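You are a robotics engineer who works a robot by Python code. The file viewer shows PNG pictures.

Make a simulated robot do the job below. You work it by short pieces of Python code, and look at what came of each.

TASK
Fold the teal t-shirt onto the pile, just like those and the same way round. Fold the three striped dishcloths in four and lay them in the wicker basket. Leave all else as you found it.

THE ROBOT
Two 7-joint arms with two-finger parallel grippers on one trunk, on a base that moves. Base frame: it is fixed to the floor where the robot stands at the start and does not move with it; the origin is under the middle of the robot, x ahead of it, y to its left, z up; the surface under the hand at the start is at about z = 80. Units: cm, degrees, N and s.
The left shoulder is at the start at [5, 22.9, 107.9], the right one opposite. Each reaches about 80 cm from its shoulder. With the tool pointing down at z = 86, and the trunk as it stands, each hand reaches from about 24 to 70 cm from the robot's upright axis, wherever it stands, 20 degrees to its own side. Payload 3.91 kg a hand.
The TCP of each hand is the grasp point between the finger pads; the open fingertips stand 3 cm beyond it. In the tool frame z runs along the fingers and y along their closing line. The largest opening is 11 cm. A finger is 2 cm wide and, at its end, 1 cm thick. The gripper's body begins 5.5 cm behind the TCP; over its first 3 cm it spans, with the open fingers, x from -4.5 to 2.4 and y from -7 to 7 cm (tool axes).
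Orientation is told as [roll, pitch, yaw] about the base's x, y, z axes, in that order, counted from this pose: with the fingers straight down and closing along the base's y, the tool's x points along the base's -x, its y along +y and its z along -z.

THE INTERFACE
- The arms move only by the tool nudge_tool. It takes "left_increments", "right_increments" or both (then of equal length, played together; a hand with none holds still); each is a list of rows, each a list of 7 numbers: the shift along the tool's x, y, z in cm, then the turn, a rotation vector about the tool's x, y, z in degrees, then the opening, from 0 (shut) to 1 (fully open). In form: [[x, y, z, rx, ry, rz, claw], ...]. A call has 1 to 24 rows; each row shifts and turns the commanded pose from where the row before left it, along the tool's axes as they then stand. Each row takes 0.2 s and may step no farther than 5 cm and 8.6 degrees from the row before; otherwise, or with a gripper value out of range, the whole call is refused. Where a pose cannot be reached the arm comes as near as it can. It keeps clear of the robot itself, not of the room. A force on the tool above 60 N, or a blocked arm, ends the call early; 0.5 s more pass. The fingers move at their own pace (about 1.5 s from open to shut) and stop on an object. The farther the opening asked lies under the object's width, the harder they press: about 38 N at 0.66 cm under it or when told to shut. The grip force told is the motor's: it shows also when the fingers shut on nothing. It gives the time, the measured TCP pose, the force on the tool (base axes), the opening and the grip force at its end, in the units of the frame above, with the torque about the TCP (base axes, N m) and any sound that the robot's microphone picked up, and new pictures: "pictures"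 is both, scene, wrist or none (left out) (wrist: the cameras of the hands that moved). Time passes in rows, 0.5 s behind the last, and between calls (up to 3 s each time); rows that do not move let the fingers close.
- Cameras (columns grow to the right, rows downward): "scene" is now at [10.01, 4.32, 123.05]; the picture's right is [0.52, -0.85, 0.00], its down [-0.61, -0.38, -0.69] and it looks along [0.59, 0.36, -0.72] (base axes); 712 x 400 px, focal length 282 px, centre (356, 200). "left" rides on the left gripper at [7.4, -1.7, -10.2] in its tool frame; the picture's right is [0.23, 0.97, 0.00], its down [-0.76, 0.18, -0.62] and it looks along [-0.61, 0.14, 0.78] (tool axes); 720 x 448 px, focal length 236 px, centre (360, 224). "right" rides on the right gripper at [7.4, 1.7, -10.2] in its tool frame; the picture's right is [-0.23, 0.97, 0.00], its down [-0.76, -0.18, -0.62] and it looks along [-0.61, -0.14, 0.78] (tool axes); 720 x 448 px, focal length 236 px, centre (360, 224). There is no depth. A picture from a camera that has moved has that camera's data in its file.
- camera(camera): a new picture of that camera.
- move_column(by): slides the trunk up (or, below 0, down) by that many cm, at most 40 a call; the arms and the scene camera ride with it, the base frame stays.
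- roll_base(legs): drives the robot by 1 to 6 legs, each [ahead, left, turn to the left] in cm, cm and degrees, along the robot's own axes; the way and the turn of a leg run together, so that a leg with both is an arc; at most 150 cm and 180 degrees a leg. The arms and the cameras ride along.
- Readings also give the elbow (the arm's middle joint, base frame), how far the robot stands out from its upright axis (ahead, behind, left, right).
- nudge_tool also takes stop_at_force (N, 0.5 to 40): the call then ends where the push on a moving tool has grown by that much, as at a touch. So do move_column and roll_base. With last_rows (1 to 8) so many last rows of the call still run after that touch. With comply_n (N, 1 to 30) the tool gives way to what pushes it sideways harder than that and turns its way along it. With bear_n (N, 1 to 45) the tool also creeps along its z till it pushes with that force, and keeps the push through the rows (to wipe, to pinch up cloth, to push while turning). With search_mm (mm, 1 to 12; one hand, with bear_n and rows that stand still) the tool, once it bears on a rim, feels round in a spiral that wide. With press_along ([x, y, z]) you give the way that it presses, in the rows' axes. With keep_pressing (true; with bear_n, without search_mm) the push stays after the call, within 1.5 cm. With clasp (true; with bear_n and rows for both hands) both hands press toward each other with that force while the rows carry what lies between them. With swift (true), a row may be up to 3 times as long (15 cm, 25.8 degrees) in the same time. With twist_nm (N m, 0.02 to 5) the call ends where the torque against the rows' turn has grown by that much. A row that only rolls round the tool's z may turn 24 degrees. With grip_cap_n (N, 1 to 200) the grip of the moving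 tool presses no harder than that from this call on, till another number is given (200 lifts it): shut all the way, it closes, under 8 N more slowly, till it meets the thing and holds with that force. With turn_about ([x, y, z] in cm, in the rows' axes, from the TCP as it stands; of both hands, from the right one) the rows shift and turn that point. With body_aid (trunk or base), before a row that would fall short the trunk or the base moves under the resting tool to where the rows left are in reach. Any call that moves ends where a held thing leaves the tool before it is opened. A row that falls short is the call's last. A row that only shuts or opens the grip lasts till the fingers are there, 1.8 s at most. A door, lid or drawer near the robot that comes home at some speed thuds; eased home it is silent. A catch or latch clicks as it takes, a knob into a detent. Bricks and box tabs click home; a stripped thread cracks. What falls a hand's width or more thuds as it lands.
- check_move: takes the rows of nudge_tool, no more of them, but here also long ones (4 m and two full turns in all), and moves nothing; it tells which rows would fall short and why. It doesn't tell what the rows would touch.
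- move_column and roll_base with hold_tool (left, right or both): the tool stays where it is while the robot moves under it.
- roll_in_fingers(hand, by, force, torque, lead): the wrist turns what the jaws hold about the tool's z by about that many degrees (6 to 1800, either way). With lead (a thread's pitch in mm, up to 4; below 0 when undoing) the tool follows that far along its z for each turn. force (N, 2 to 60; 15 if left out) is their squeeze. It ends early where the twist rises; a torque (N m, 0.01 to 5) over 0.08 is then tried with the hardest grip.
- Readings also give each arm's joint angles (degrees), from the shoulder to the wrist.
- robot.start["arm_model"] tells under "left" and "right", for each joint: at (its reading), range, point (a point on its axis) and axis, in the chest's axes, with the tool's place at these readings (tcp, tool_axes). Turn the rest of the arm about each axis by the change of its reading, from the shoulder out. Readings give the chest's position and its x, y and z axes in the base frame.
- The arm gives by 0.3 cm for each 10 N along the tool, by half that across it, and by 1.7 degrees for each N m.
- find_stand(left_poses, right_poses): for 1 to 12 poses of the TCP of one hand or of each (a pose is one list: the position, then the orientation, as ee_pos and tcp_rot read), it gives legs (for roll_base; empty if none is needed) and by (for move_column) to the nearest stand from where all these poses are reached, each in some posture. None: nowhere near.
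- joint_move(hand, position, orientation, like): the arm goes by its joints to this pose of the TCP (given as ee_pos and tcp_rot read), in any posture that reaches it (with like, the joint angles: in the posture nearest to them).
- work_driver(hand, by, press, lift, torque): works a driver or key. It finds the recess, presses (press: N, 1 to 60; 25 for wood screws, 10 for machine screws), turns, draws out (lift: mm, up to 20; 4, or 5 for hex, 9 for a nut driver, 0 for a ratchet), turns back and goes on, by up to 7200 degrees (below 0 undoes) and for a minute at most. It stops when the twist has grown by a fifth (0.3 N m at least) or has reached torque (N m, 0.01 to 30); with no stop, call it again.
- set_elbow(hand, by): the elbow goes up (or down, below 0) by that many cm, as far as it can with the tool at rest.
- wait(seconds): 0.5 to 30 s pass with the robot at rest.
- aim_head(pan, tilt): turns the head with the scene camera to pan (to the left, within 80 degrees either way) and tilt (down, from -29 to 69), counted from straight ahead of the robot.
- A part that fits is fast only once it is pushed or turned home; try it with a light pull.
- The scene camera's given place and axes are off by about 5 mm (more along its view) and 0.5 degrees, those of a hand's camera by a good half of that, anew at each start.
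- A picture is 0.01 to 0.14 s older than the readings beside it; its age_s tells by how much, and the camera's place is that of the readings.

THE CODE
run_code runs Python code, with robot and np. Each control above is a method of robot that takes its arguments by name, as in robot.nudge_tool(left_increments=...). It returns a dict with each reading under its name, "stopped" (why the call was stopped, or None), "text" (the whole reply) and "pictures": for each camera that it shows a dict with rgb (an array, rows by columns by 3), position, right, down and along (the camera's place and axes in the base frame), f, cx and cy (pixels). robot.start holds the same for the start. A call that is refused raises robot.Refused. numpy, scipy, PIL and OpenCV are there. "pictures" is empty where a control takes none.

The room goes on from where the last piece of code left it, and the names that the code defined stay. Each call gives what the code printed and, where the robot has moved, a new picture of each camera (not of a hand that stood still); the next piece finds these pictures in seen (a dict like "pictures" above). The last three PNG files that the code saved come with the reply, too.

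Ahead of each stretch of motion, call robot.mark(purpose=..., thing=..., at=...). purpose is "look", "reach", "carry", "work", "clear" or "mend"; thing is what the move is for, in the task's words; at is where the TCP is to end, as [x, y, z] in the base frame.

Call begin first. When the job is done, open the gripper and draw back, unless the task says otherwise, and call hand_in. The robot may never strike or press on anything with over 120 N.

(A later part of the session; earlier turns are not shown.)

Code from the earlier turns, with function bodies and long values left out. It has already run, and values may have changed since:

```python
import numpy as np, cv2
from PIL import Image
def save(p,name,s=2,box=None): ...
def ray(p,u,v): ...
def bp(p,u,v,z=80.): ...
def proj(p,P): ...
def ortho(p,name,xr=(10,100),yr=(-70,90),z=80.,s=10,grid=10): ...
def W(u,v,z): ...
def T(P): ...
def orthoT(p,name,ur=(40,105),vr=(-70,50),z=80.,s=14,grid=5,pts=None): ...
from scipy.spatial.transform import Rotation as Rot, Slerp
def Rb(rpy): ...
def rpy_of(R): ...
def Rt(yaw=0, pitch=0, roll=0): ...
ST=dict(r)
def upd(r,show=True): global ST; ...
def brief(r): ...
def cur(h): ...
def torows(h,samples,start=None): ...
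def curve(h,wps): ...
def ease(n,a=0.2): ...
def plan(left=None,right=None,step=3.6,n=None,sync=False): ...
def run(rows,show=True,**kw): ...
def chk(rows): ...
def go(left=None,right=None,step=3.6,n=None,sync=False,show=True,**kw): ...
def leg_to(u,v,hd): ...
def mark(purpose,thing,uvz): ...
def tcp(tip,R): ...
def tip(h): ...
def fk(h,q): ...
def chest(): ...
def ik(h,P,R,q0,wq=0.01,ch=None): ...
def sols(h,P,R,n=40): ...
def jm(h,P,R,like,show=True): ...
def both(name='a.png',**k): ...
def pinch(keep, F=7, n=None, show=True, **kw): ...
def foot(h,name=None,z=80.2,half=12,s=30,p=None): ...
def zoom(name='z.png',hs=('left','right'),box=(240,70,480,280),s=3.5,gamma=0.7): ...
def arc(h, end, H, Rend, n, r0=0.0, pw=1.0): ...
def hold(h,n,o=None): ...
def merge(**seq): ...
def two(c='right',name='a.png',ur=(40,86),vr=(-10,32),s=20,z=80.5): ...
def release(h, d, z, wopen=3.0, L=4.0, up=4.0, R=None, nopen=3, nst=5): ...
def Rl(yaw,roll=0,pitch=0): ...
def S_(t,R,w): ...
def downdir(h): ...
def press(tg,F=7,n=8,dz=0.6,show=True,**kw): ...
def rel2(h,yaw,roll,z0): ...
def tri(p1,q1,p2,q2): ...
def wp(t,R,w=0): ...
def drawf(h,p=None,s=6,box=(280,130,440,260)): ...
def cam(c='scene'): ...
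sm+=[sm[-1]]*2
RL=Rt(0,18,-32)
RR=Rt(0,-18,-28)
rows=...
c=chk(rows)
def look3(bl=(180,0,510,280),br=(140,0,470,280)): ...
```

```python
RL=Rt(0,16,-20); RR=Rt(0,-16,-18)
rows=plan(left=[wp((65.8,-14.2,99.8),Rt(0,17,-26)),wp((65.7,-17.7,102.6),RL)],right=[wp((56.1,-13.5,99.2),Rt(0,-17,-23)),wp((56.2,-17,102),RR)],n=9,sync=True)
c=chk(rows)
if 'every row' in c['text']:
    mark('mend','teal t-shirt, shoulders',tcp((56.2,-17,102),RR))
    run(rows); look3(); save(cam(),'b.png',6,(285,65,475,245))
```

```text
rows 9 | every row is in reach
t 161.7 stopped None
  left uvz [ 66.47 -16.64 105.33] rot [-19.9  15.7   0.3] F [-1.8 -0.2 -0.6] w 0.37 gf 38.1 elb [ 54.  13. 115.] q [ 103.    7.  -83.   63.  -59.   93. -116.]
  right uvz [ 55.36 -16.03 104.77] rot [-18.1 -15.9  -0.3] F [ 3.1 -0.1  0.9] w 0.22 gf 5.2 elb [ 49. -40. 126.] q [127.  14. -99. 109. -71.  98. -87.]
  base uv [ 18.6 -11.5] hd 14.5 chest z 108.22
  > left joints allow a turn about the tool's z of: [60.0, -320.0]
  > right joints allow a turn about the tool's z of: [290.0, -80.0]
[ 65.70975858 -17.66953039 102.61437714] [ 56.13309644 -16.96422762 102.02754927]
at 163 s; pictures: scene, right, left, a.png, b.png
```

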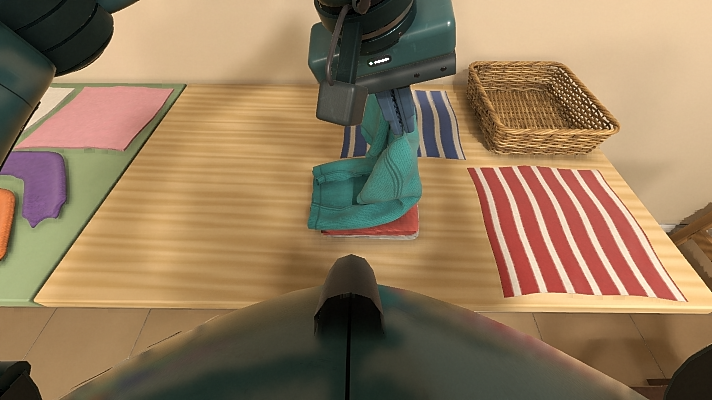

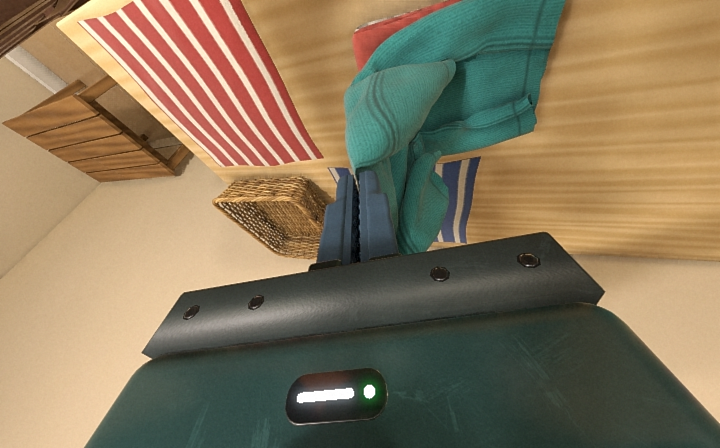

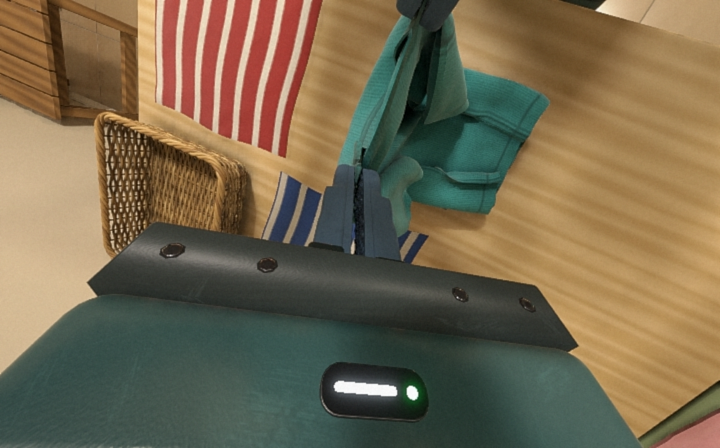

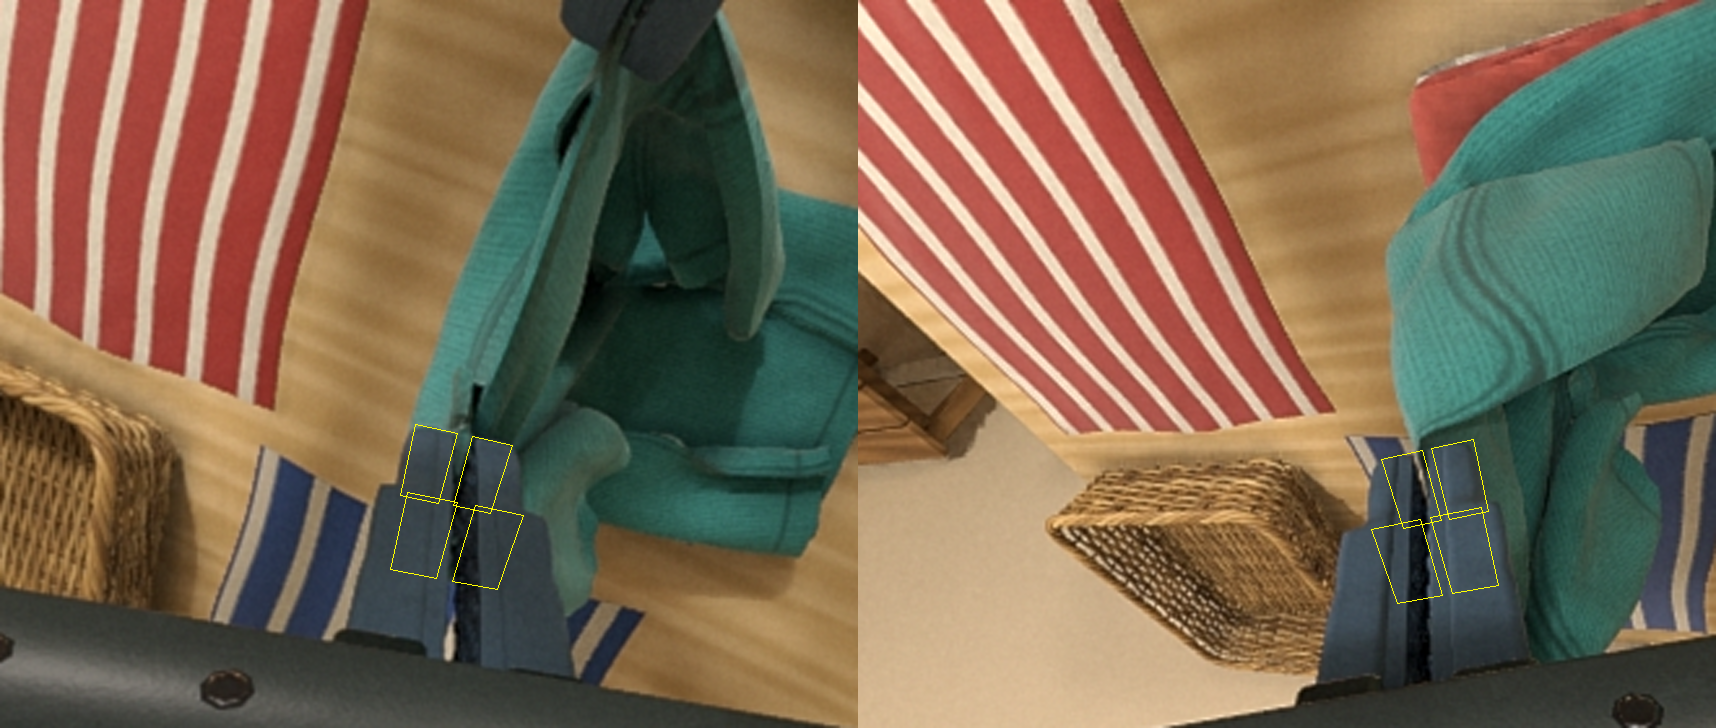

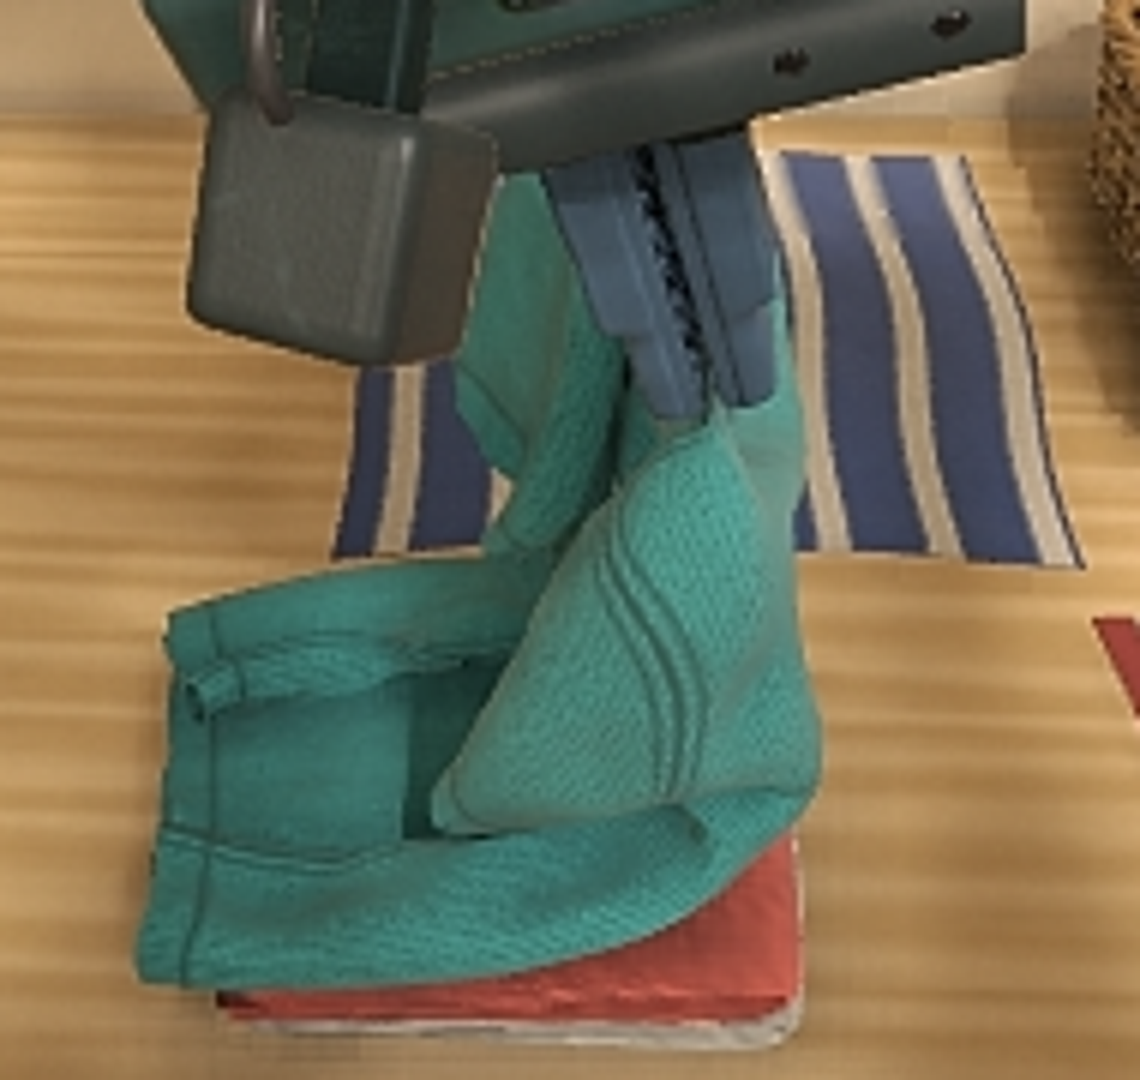

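```python
Lc=cam('left'); Rc=cam('right'); S=cam(); Lc['position']=Lc['position']+W(0.3,0.55,0)
Image.fromarray(np.hstack([cv2.resize(Lc['rgb'][0:240,320:560],None,fx=3.6,fy=3.6,interpolation=cv2.INTER_CUBIC),cv2.resize(Rc['rgb'][20:260,330:570],None,fx=3.6,fy=3.6,interpolation=cv2.INTER_CUBIC)])).save('a.png')
print('near tip',tri(S,(357.5,201),Rc,(456,62)),tri(Lc,(465,113),Rc,(456,62)))
print('far tip',tri(S,(366.5,156),Rc,(440,152)),tri(Lc,(422,172),Rc,(440,152)))
print('far tip2',tri(S,(361.5,130),Rc,(449,193)))
print('armpit',tri(S,(398,198),Rc,(378,72)))
```

```text
near tip (array([ 56. , -11.7,  88.4]), 0.17) (array([ 57.9, -11.4,  84.5]), 1.06)
far tip (array([ 62.7, -13.1,  91.6]), 0.16) (array([ 65.5, -13.2,  88.3]), 0.71)
far tip2 (array([ 67.2, -12.3,  93.1]), 0.12)
armpit (array([ 53.9, -17.3,  91.9]), 0.2)
at 163 s; pictures: a.png
```

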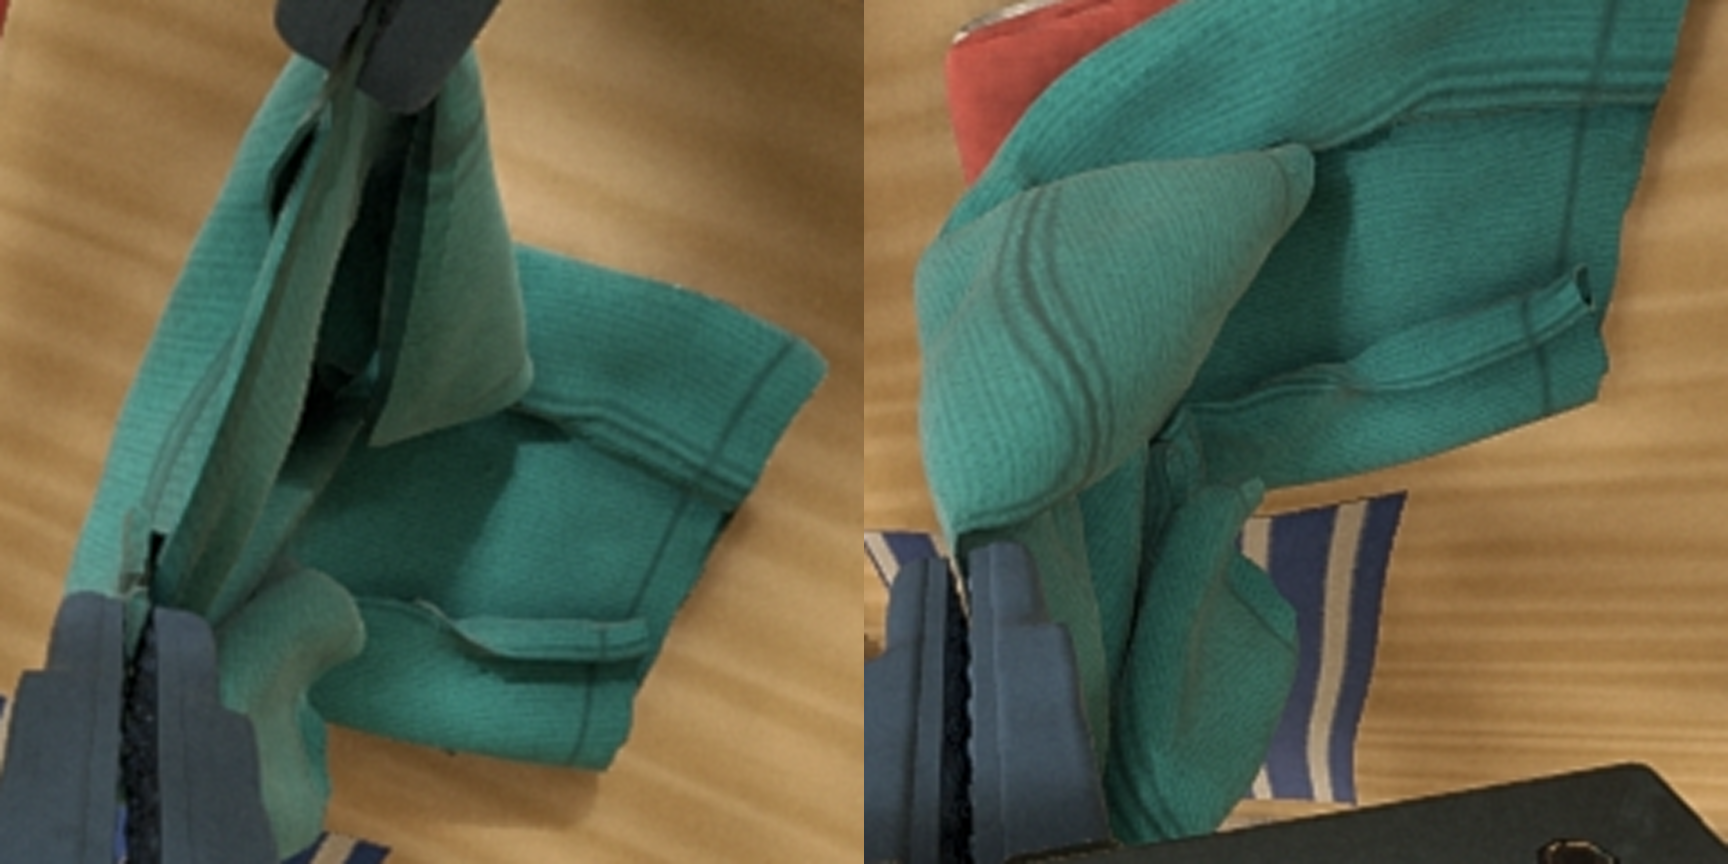

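```python
RL=Rt(0,16,-8); RR=Rt(0,-16,-8)
rows=plan(left=[wp((67.2,-21,99),Rt(0,16,-14)),wp((67.2,-23.2,94),RL)],right=[wp((57.8,-20.3,98.4),Rt(0,-16,-13)),wp((57.8,-22.5,93.4),RR)],n=9,sync=True)
c=chk(rows)
if 'every row' in c['text']:
    mark('mend','teal t-shirt, shoulders',tcp((57.8,-22.5,93.4),RR))
    run(rows); look3((260,0,590,280),(260,0,590,280)); save(cam(),'b.png',6,(295,85,505,245))
```

```text
rows 9 | every row is in reach
t 165.7 stopped None
  left uvz [ 68.08 -22.82  96.83] rot [-7.9 15.6 -0.2] F [-1.5 -0.3 -0.6] w 0.37 gf 37.7 elb [ 53.   2. 112.] q [  98.  -14.  -91.   37.  -66.   98. -126.]
  right uvz [ 57.01 -22.17  96.17] rot [ -7.9 -15.8  -0.1] F [ 2.2 -0.3  0.9] w 0.22 gf 5.2 elb [ 49. -49. 121.] q [ 118.   31. -106.  124.  -87.   84.  -89.]
  base uv [ 18.7 -11.5] hd 14.5 chest z 108.26
  > left joints allow a turn about the tool's z of: [40.0, -310.0]
  > right joints allow a turn about the tool's z of: [260.0, -80.0]
[ 67.28153361 -23.22788779  93.96793509] [ 57.81827523 -22.58424877  93.31074192]
at 166 s; pictures: scene, right, left, a.png, b.png
```

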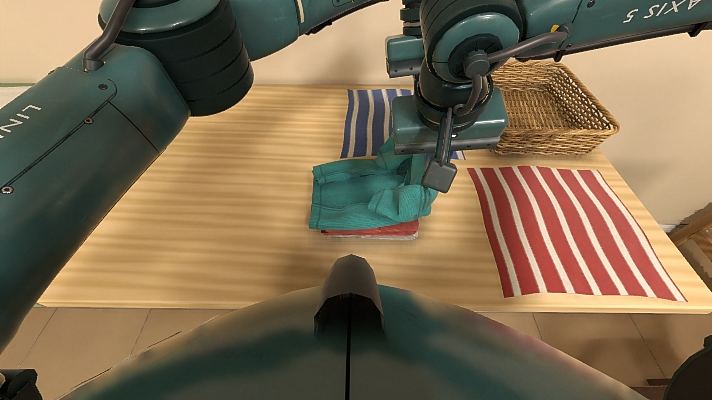

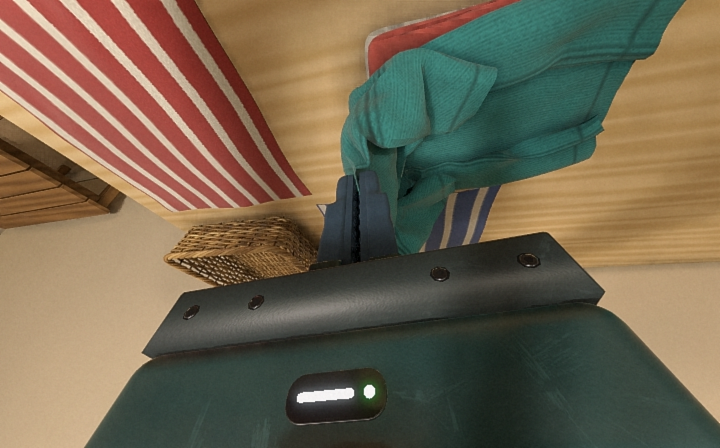

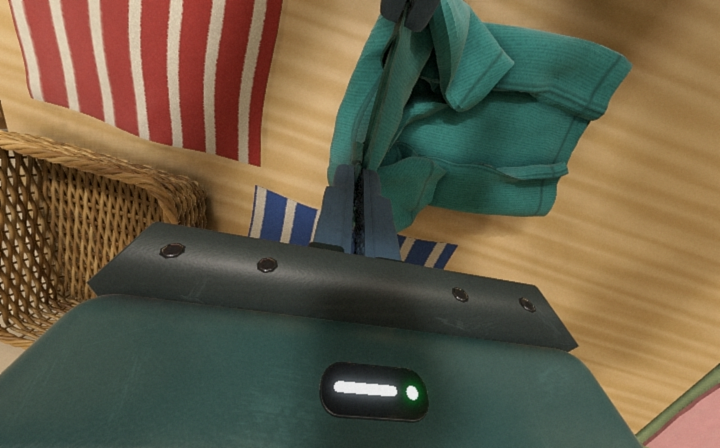

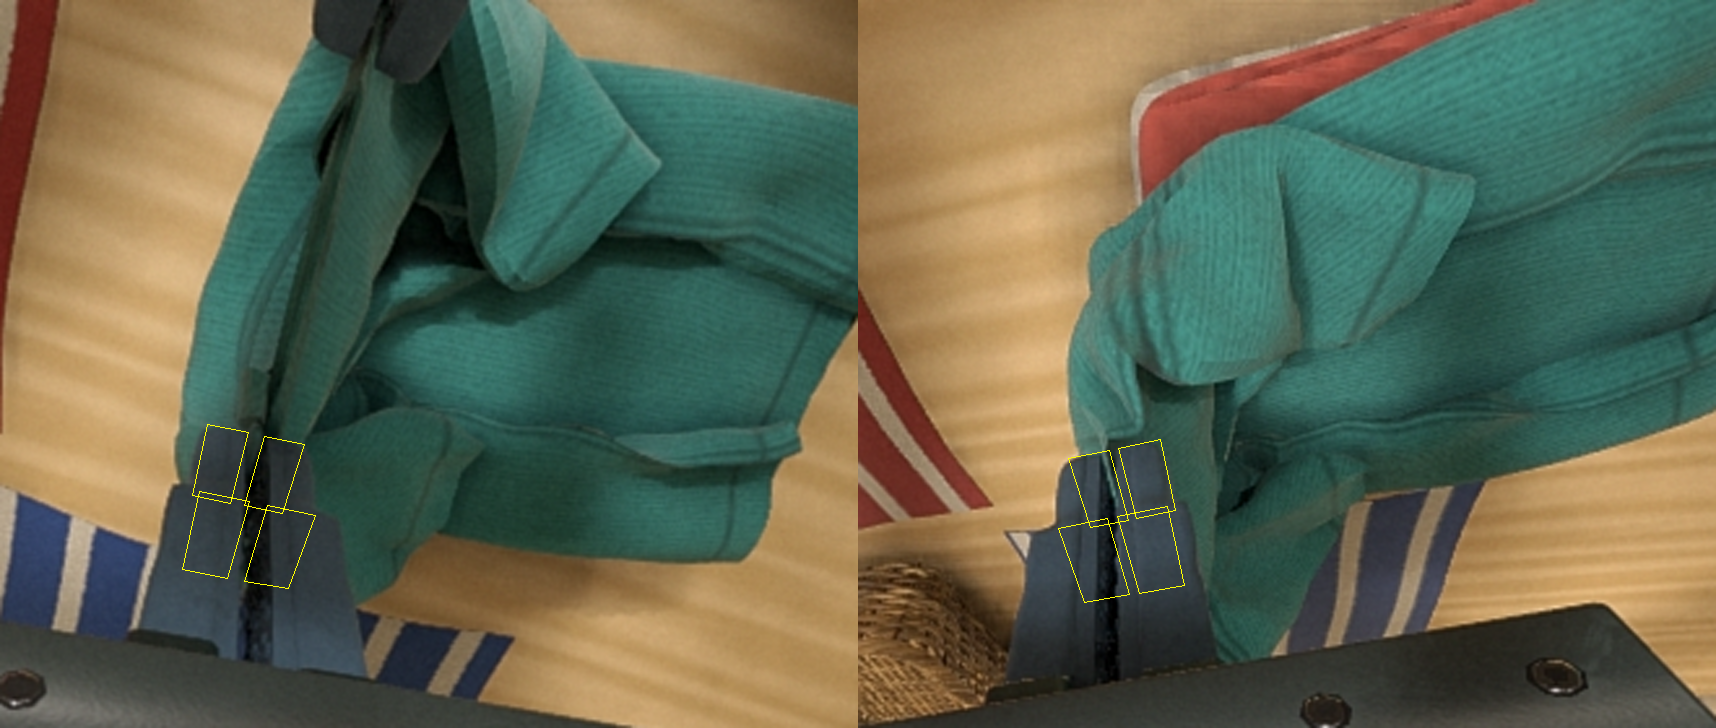

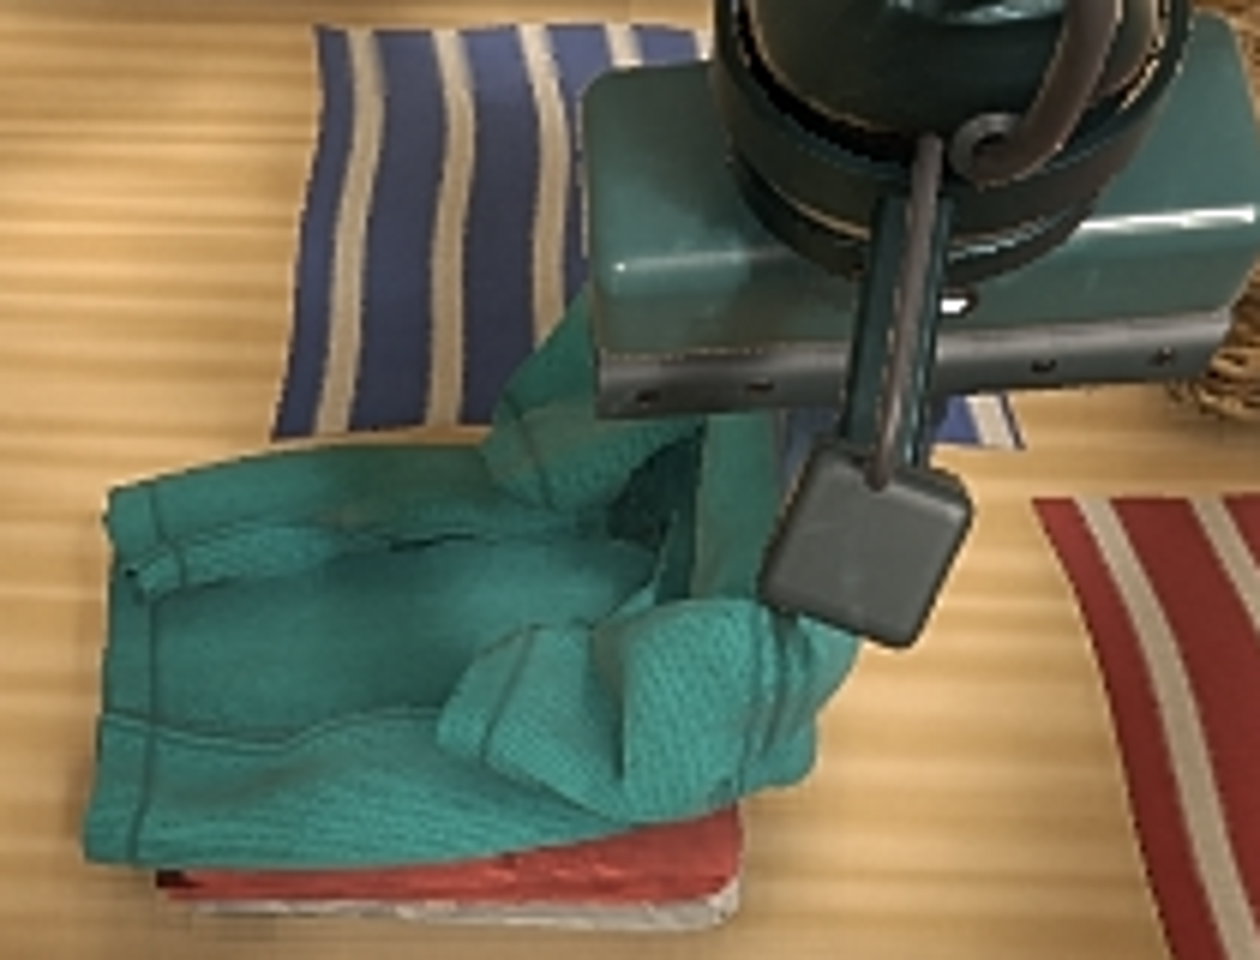

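```python
RL=Rt(0,18,-38); RR=Rt(0,-18,-32)
rows=plan(left=[wp((66.6,-16,93),Rt(0,16,-20)),wp((66.2,-10,91),Rt(0,17,-32)),wp((66.1,-7.6,88.6),RL)],right=[wp((57.2,-15.3,92.4),Rt(0,-16,-19)),wp((56.7,-9.3,90.4),Rt(0,-17,-28)),wp((56.6,-6.8,88),RR)],n=12,sync=True)
c=chk(rows)
if 'every row' in c['text']:
    mark('mend','teal t-shirt, shoulders',tcp((56.6,-6.8,88),RR))
    run(rows); look3(); save(cam(),'b.png',8,(285,125,445,245))
```

```text
rows 12 | every row is in reach
t 168.7 stopped None
  left uvz [66.75 -5.73 90.82] rot [-37.7  18.1  -0.1] F [-1.3  0.  -0.4] w 0.37 gf 38.2 elb [ 50.  27. 104.] q [  81.   34.  -82.   84.  -60.   74. -130.]
  right uvz [55.76 -5.14 90.46] rot [-31.9 -18.1   0. ] F [ 2.8 -0.3  1.7] w 0.22 gf 5.7 elb [ 51. -23. 118.] q [ 110.  -18. -112.   85.  -80.   99.  -78.]
  base uv [ 18.7 -11.5] hd 14.5 chest z 108.31
  > left joints allow a turn about the tool's z of: [40.0, -340.0]
  > right joints allow a turn about the tool's z of: [130.0, -90.0]
[66.00637084 -7.5609929  88.56378875] [56.55347104 -6.72817825 88.03911717]
at 169 s; pictures: scene, right, left, a.png, b.png
```

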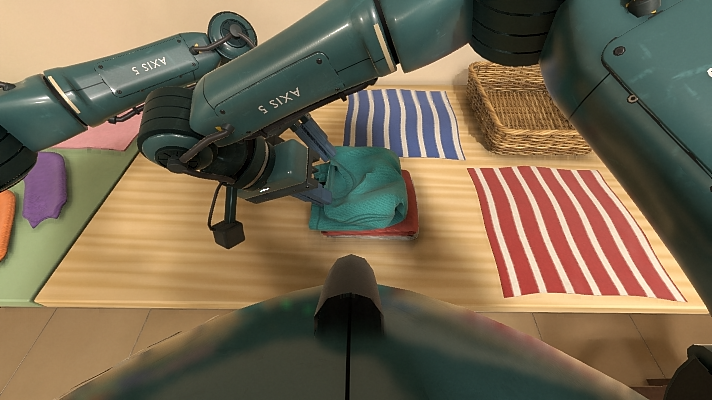

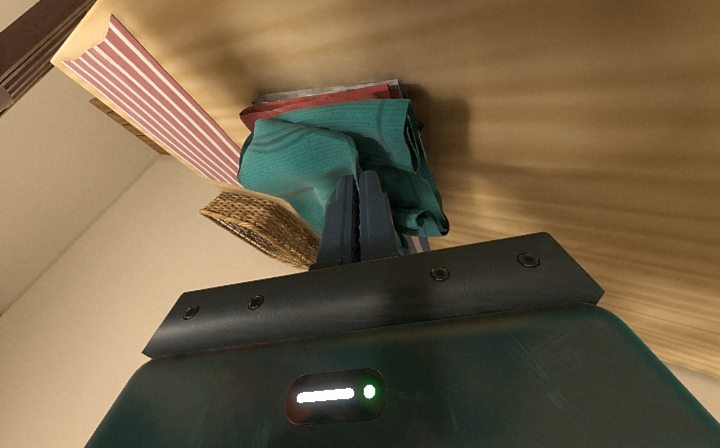

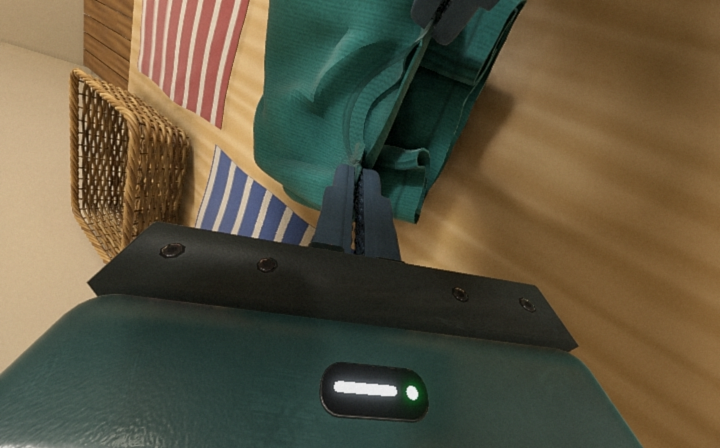

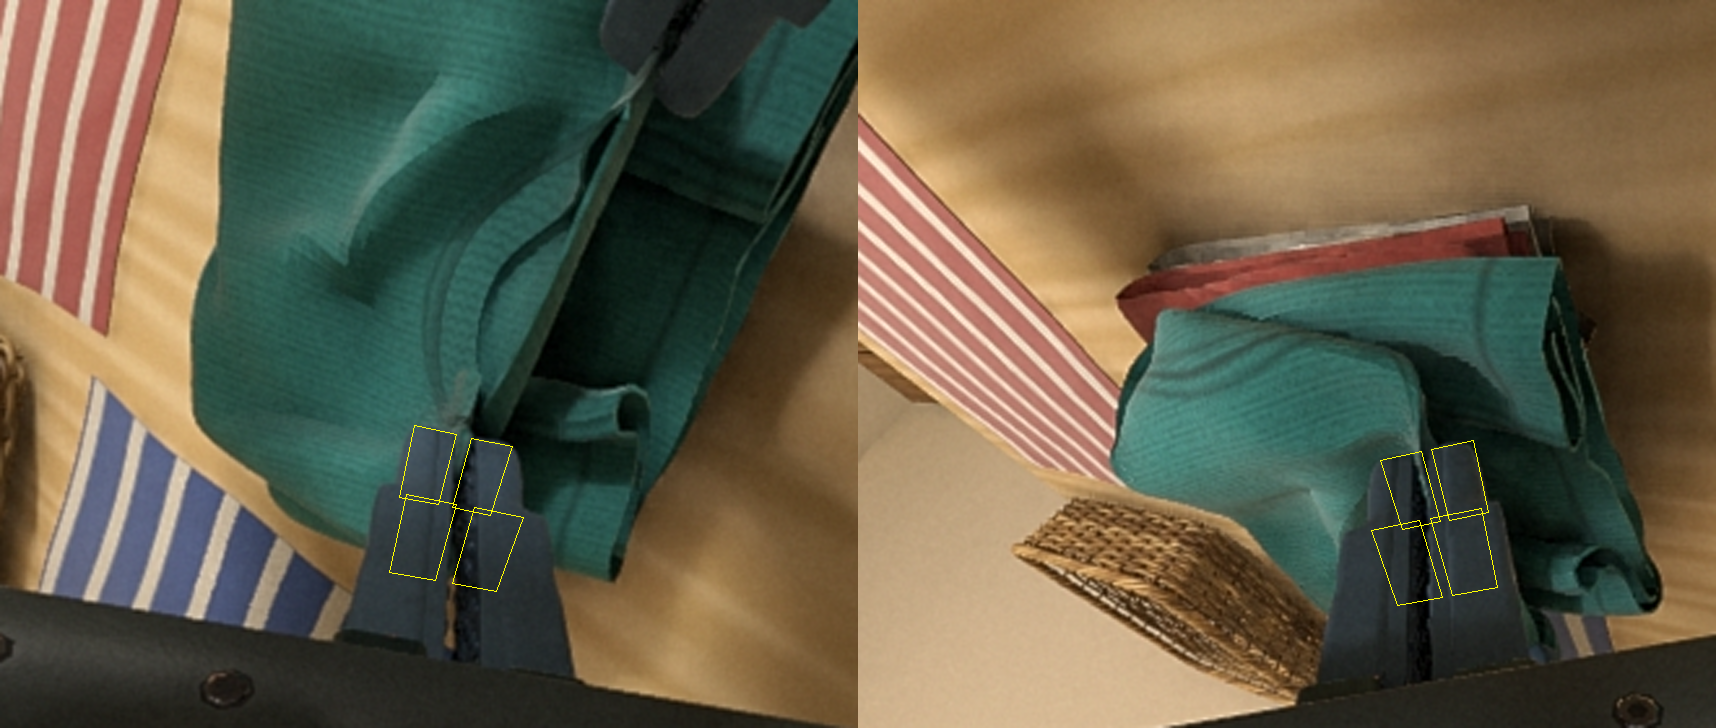

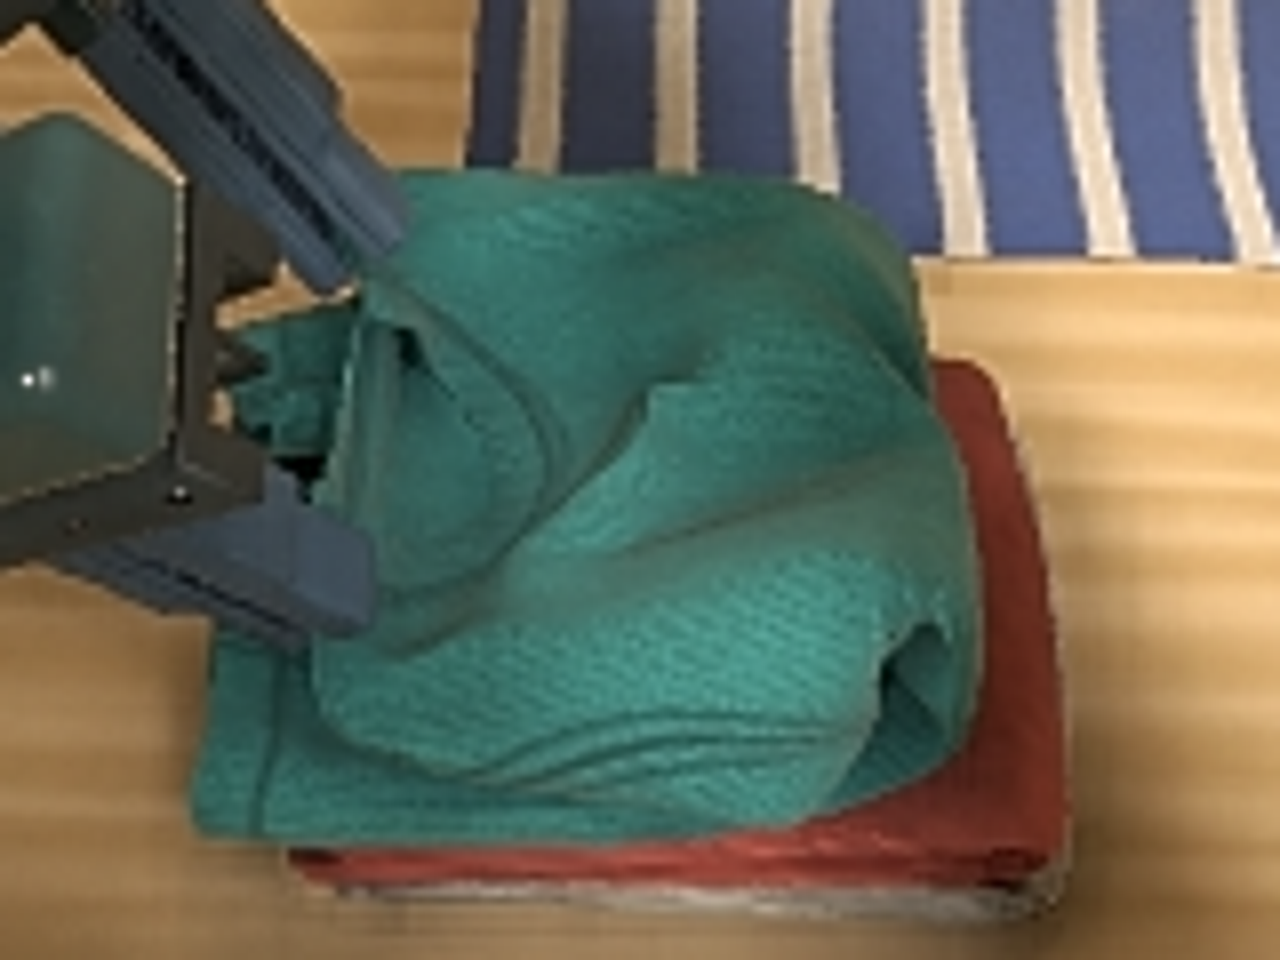

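```python
def pair(c,ang,sep=9.5,lean=(18,18),roll=(-20,-20),yaw=(0,0)):
    # c: middle of the two fingertips; ang: turn of the pair from 'left hand far, right hand near'
    out=[]
    for i,sg in enumerate((1,-1)):
        a=np.radians(ang); t=np.array(c,float)+sg*sep/2*np.array([np.cos(a),np.sin(a),0])
        if i==0: t=t+np.array([-0.3,-0.55,0.4])
        R=Rot.from_euler('z',ang,degrees=True).as_matrix()@Rt(yaw[i],sg*lean[i],roll[i])
        out.append(wp(t,R))
    return out
def pplan(ws,**k): return plan(left=[w[0] for w in ws],right=[w[1] for w in ws],sync=True,**k)
ws=[pair((61.2,-13,98),0,9.7,roll=(-28,-26)),pair((61.2,-13,108),0,9.7,roll=(-25,-20)),pair((60.5,-6,118.5),0,9.7,roll=(-35,-20))]
rows=pplan(ws,step=3); c=chk(rows)
```

```text
rows 14 | every row is in reach
at 169 s; pictures: scene
```

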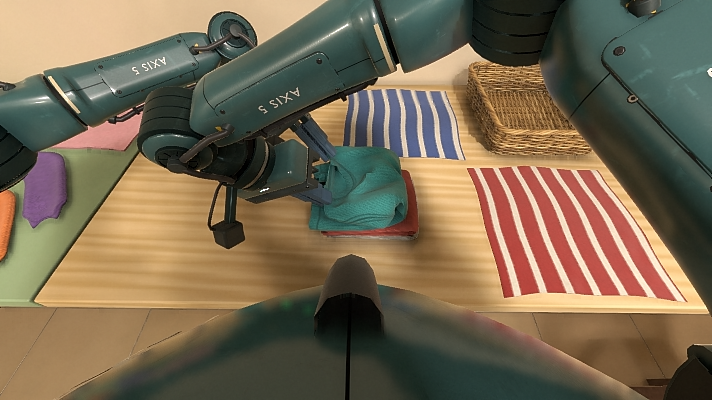

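```python
mark('mend','teal t-shirt, lift off the pile to refold',ws[-1][1][0])
run(rows); print(tip('left'),tip('right'))
```

```text
t 172.1 stopped None
  left uvz [ 65.98  -4.61 121.31] rot [-35.2  18.1   0. ] F [-1.3 -0.6 -1. ] w 0.37 gf 38.0 elb [ 51.  22. 120.] q [ 112.   23.  -72.   60.  -46.  104. -116.]
  right uvz [ 54.85  -4.96 121.17] rot [-20.3 -18.    0.1] F [ 2.6 -0.3  0.9] w 0.22 gf 4.7 elb [ 41. -27. 133.] q [ 146.  -10. -100.   66.  -55.  111. -107.]
  base uv [ 18.7 -11.5] hd 14.5 chest z 108.26
  > left joints allow a turn about the tool's z of: [60.0, -320.0]
  > right joints allow a turn about the tool's z of: [80.0, -60.0]
[ 65.21344025  -6.33697211 118.97987276] [ 55.72143875  -5.99597557 118.49404385]
at 172 s; pictures: scene, right, left
```

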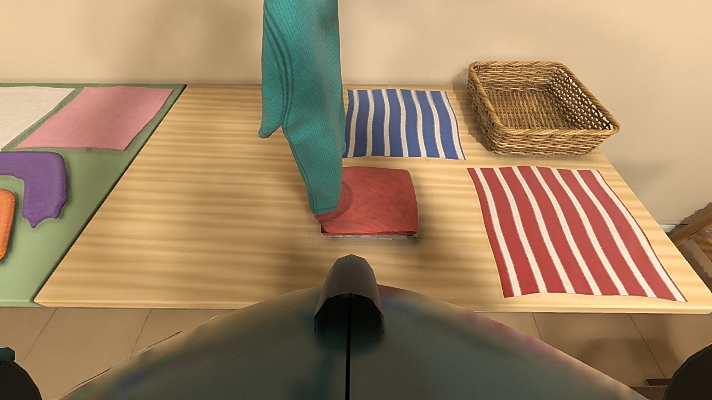

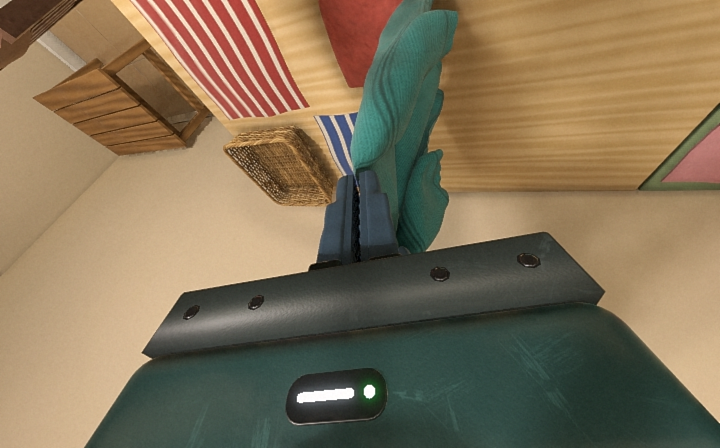

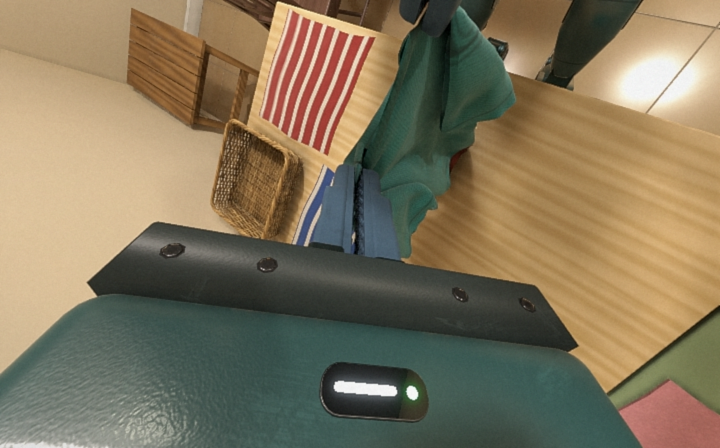

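```python
p=cam('scene'); save(p,'s.png',2)
print(ST['text'])
```

```text
time_s: 172.1
left_ee_pos: [65.13, 11.49, 121.31]
left_tcp_rot: [-35.2, 18.1, 14.0]
left_force: [-1.1, -0.9, -1.0]
left_torque: [0.03, 0.1, -0.08]
left_gripper_width: 0.37
left_finger_force: 38.0
left_joint angles: [112.0, 22.7, -72.4, 59.8, -45.8, 104.5, -116.4]
left_elbow: [43.89, 33.32, 119.8]
right_ee_pos: [54.42, 8.46, 121.17]
right_tcp_rot: [-20.3, -18.0, 14.1]
right_force: [2.6, 0.3, 0.9]
right_torque: [0.05, 0.16, -0.03]
right_gripper_width: 0.22
right_finger_force: 4.7
right_joint angles: [146.4, -10.4, -99.6, 66.4, -54.8, 110.9, -107.1]
right_elbow: [46.11, -16.1, 133.21]
left joints allow a turn about the tool's z of: [60.0, -320.0]
right joints allow a turn about the tool's z of: [80.0, -60.0]
trunk travel left (down, up): [-30.2, 20.1]
robot x, y, heading: [20.88, -6.65, 14.5]
stands out: [58.0, 30.0, 40.0, 30.0]
chest position: [21.05, -6.62, 108.26]
chest axes: [[0.9692, 0.2461, -0.0001], [-0.2461, 0.9692, 0.0001], [0.0001, -0.0001, 1.0]]
head pan, tilt: [-0.1, 51.9]
at 175 s; pictures: s.png
```

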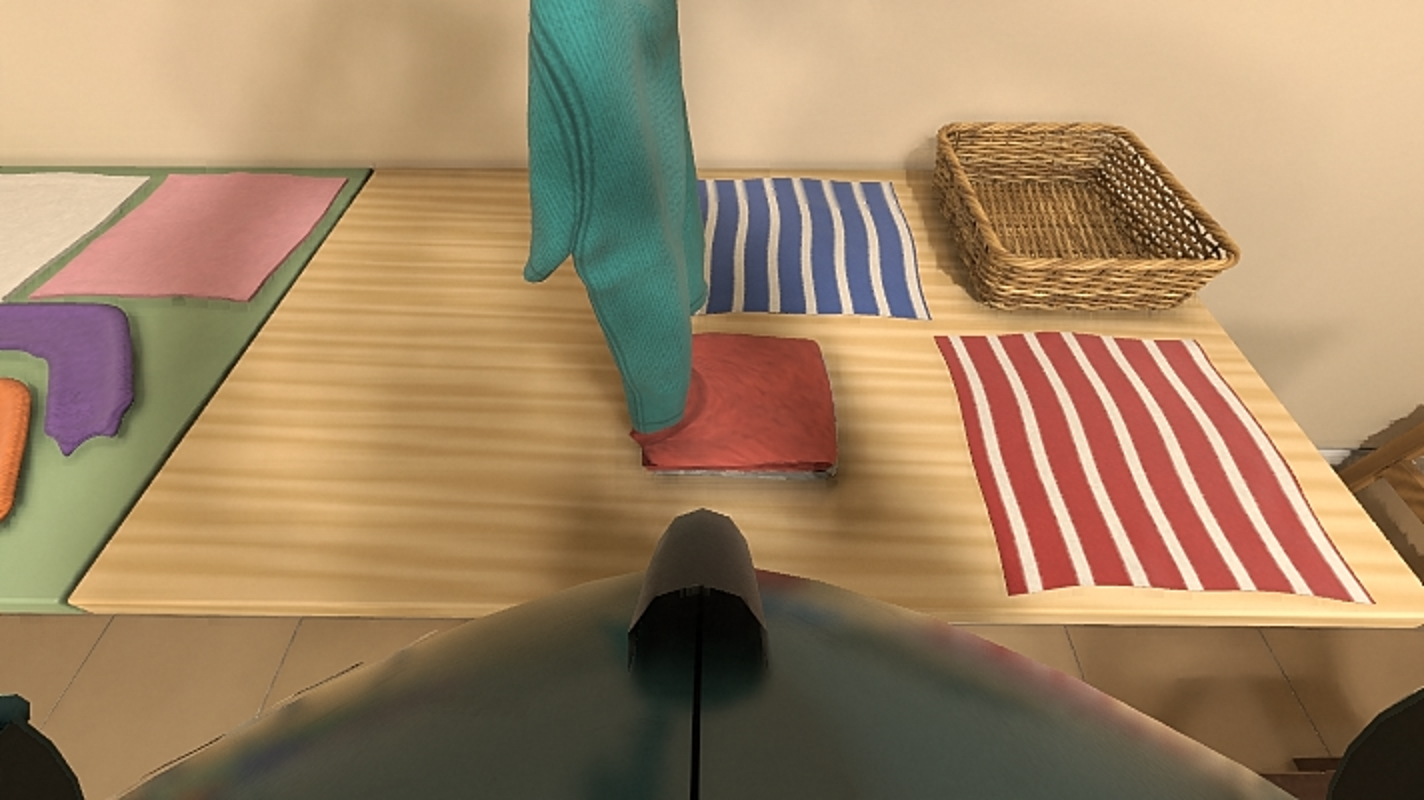

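```python
save(cam('left'),'l.png',1.6); save(cam('right'),'r.png',1.6)
```

```text
at 176 s; pictures: l.png, r.png
```

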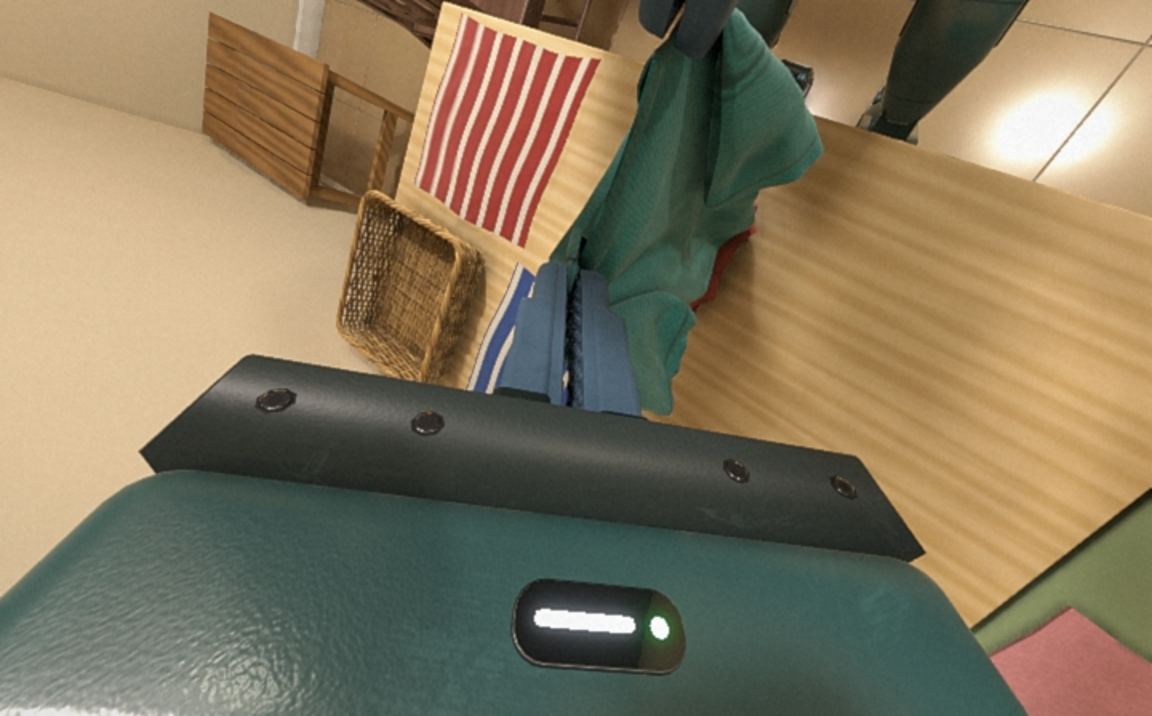

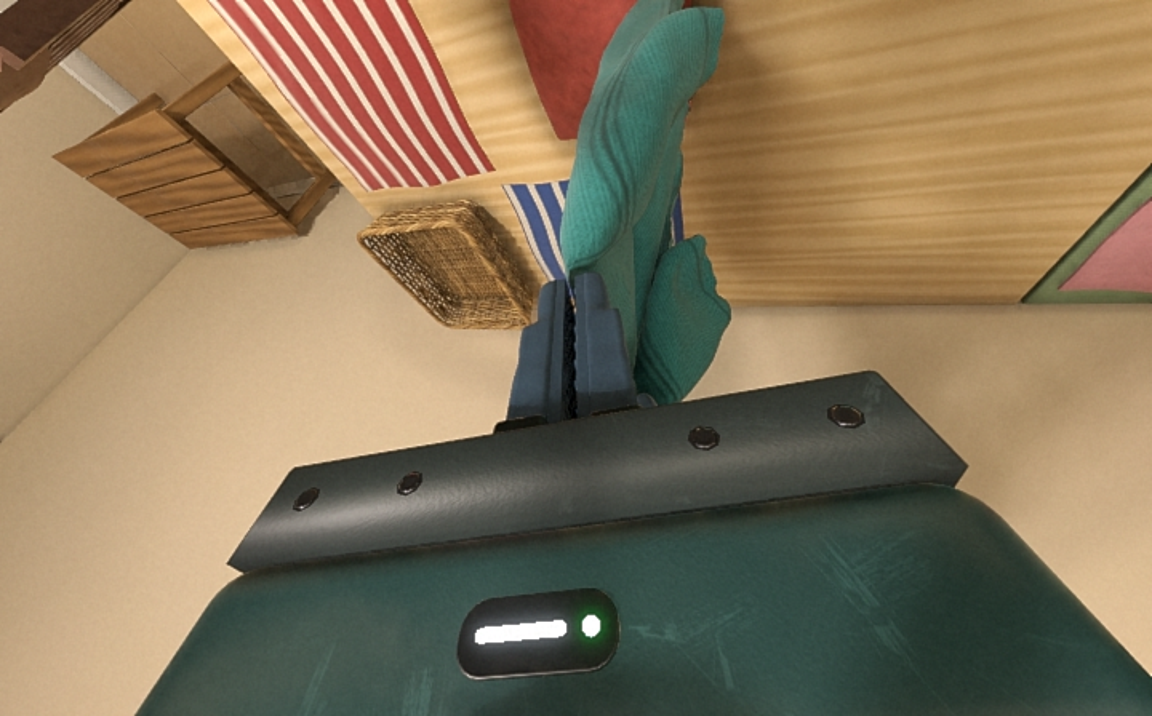

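```python
mark('mend','teal t-shirt',(60,20,118))
r=upd(robot.roll_base(legs=[leg_to(17.5,15,14)]))
def hp(c,ang,sep,RL,RR):
    a=np.radians(ang); d=sep/2*np.array([np.cos(a),np.sin(a),0]); c=np.array(c,float)
    return wp(c+d+np.array([-0.3,-0.5,0.0]),RL),wp(c-d,RR)
ws=[hp((55,17.5,118),45,9.5,Rt(45,25,-25),Rt(15,-10,5)),
    hp((48,15,116),90,9.5,Rt(80,0,-24),Rt(28,0,26)),
   ]
rows=pplan(ws,step=3.0); print(len(rows['left'])); print(chk(rows)['text'])
```

```text
t 178.9 stopped None
  left uvz [ 65.12  21.48 121.26] rot [-35.1  18.2  -0.7] F [-1.3 -0.3 -0.9] w 0.37 gf 38.8 elb [ 50.  48. 120.] q [ 112.   23.  -72.   60.  -46.  104. -116.]
  right uvz [ 54.01  21.3  121.14] rot [-20.3 -18.   -0.6] F [2.8 0.  0.9] w 0.22 gf 4.9 elb [ 40.  -0. 133.] q [ 146.  -10. -100.   66.  -55.  111. -107.]
  base uv [18.1 15.3] hd 13.3 chest z 108.26
20
rows 20 | every row is in reach
every row is in reach
at 179 s; pictures: scene, right, left
```

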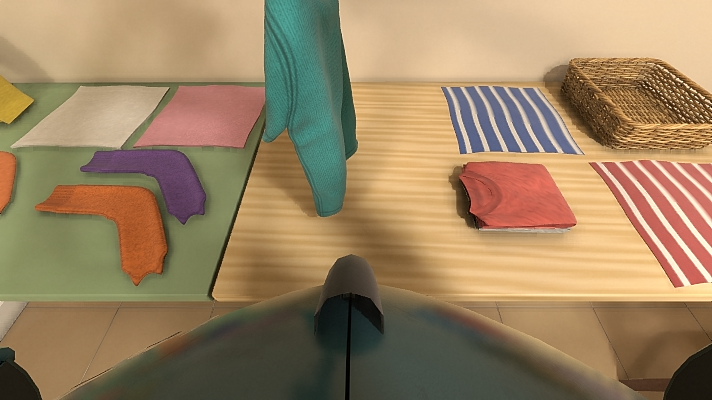

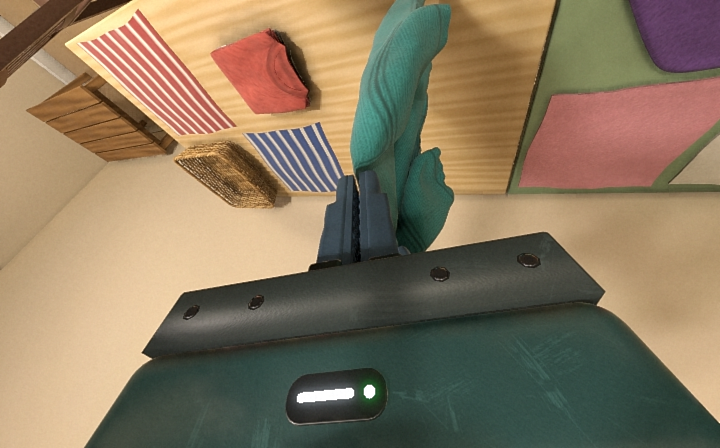

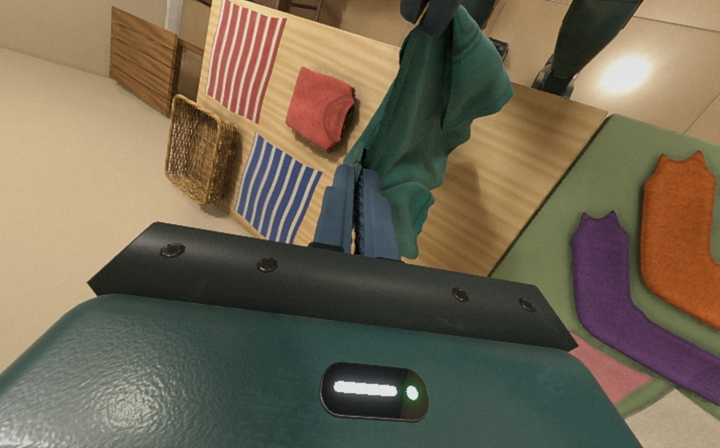

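```python
mark('mend','teal t-shirt',(48,15,119))
r=run(rows); print(tip('left'),tip('right'))
save(cam(),'s.png',2)
```

```text
t 183.3 stopped None
  left uvz [ 47.68  20.41 118.71] rot [-4.6 23.5 79.1] F [ 0.  -1.6  0.2] w 0.37 gf 37.8 elb [ 41.  56. 126.] q [135.  39. -86. 110. -41.  83. -20.]
  right uvz [ 47.98   9.07 118.67] rot [ 23.3 -11.9  25.3] F [-0.1  1.5 -0.7] w 0.22 gf 5.9 elb [ 42. -26. 124.] q [ 129.   40.  -79.  110.  -43.   85. -127.]
  base uv [18.1 15.3] hd 13.3 chest z 108.21
  > left joints allow a turn about the tool's z of: [170.0, -220.0]
  > right joints allow a turn about the tool's z of: [330.0, -60.0]
[ 47.69493441  19.19405874 115.96768166] [ 47.98649163  10.38770654 115.97387589]
at 183 s; pictures: scene, right, left, s.png
```

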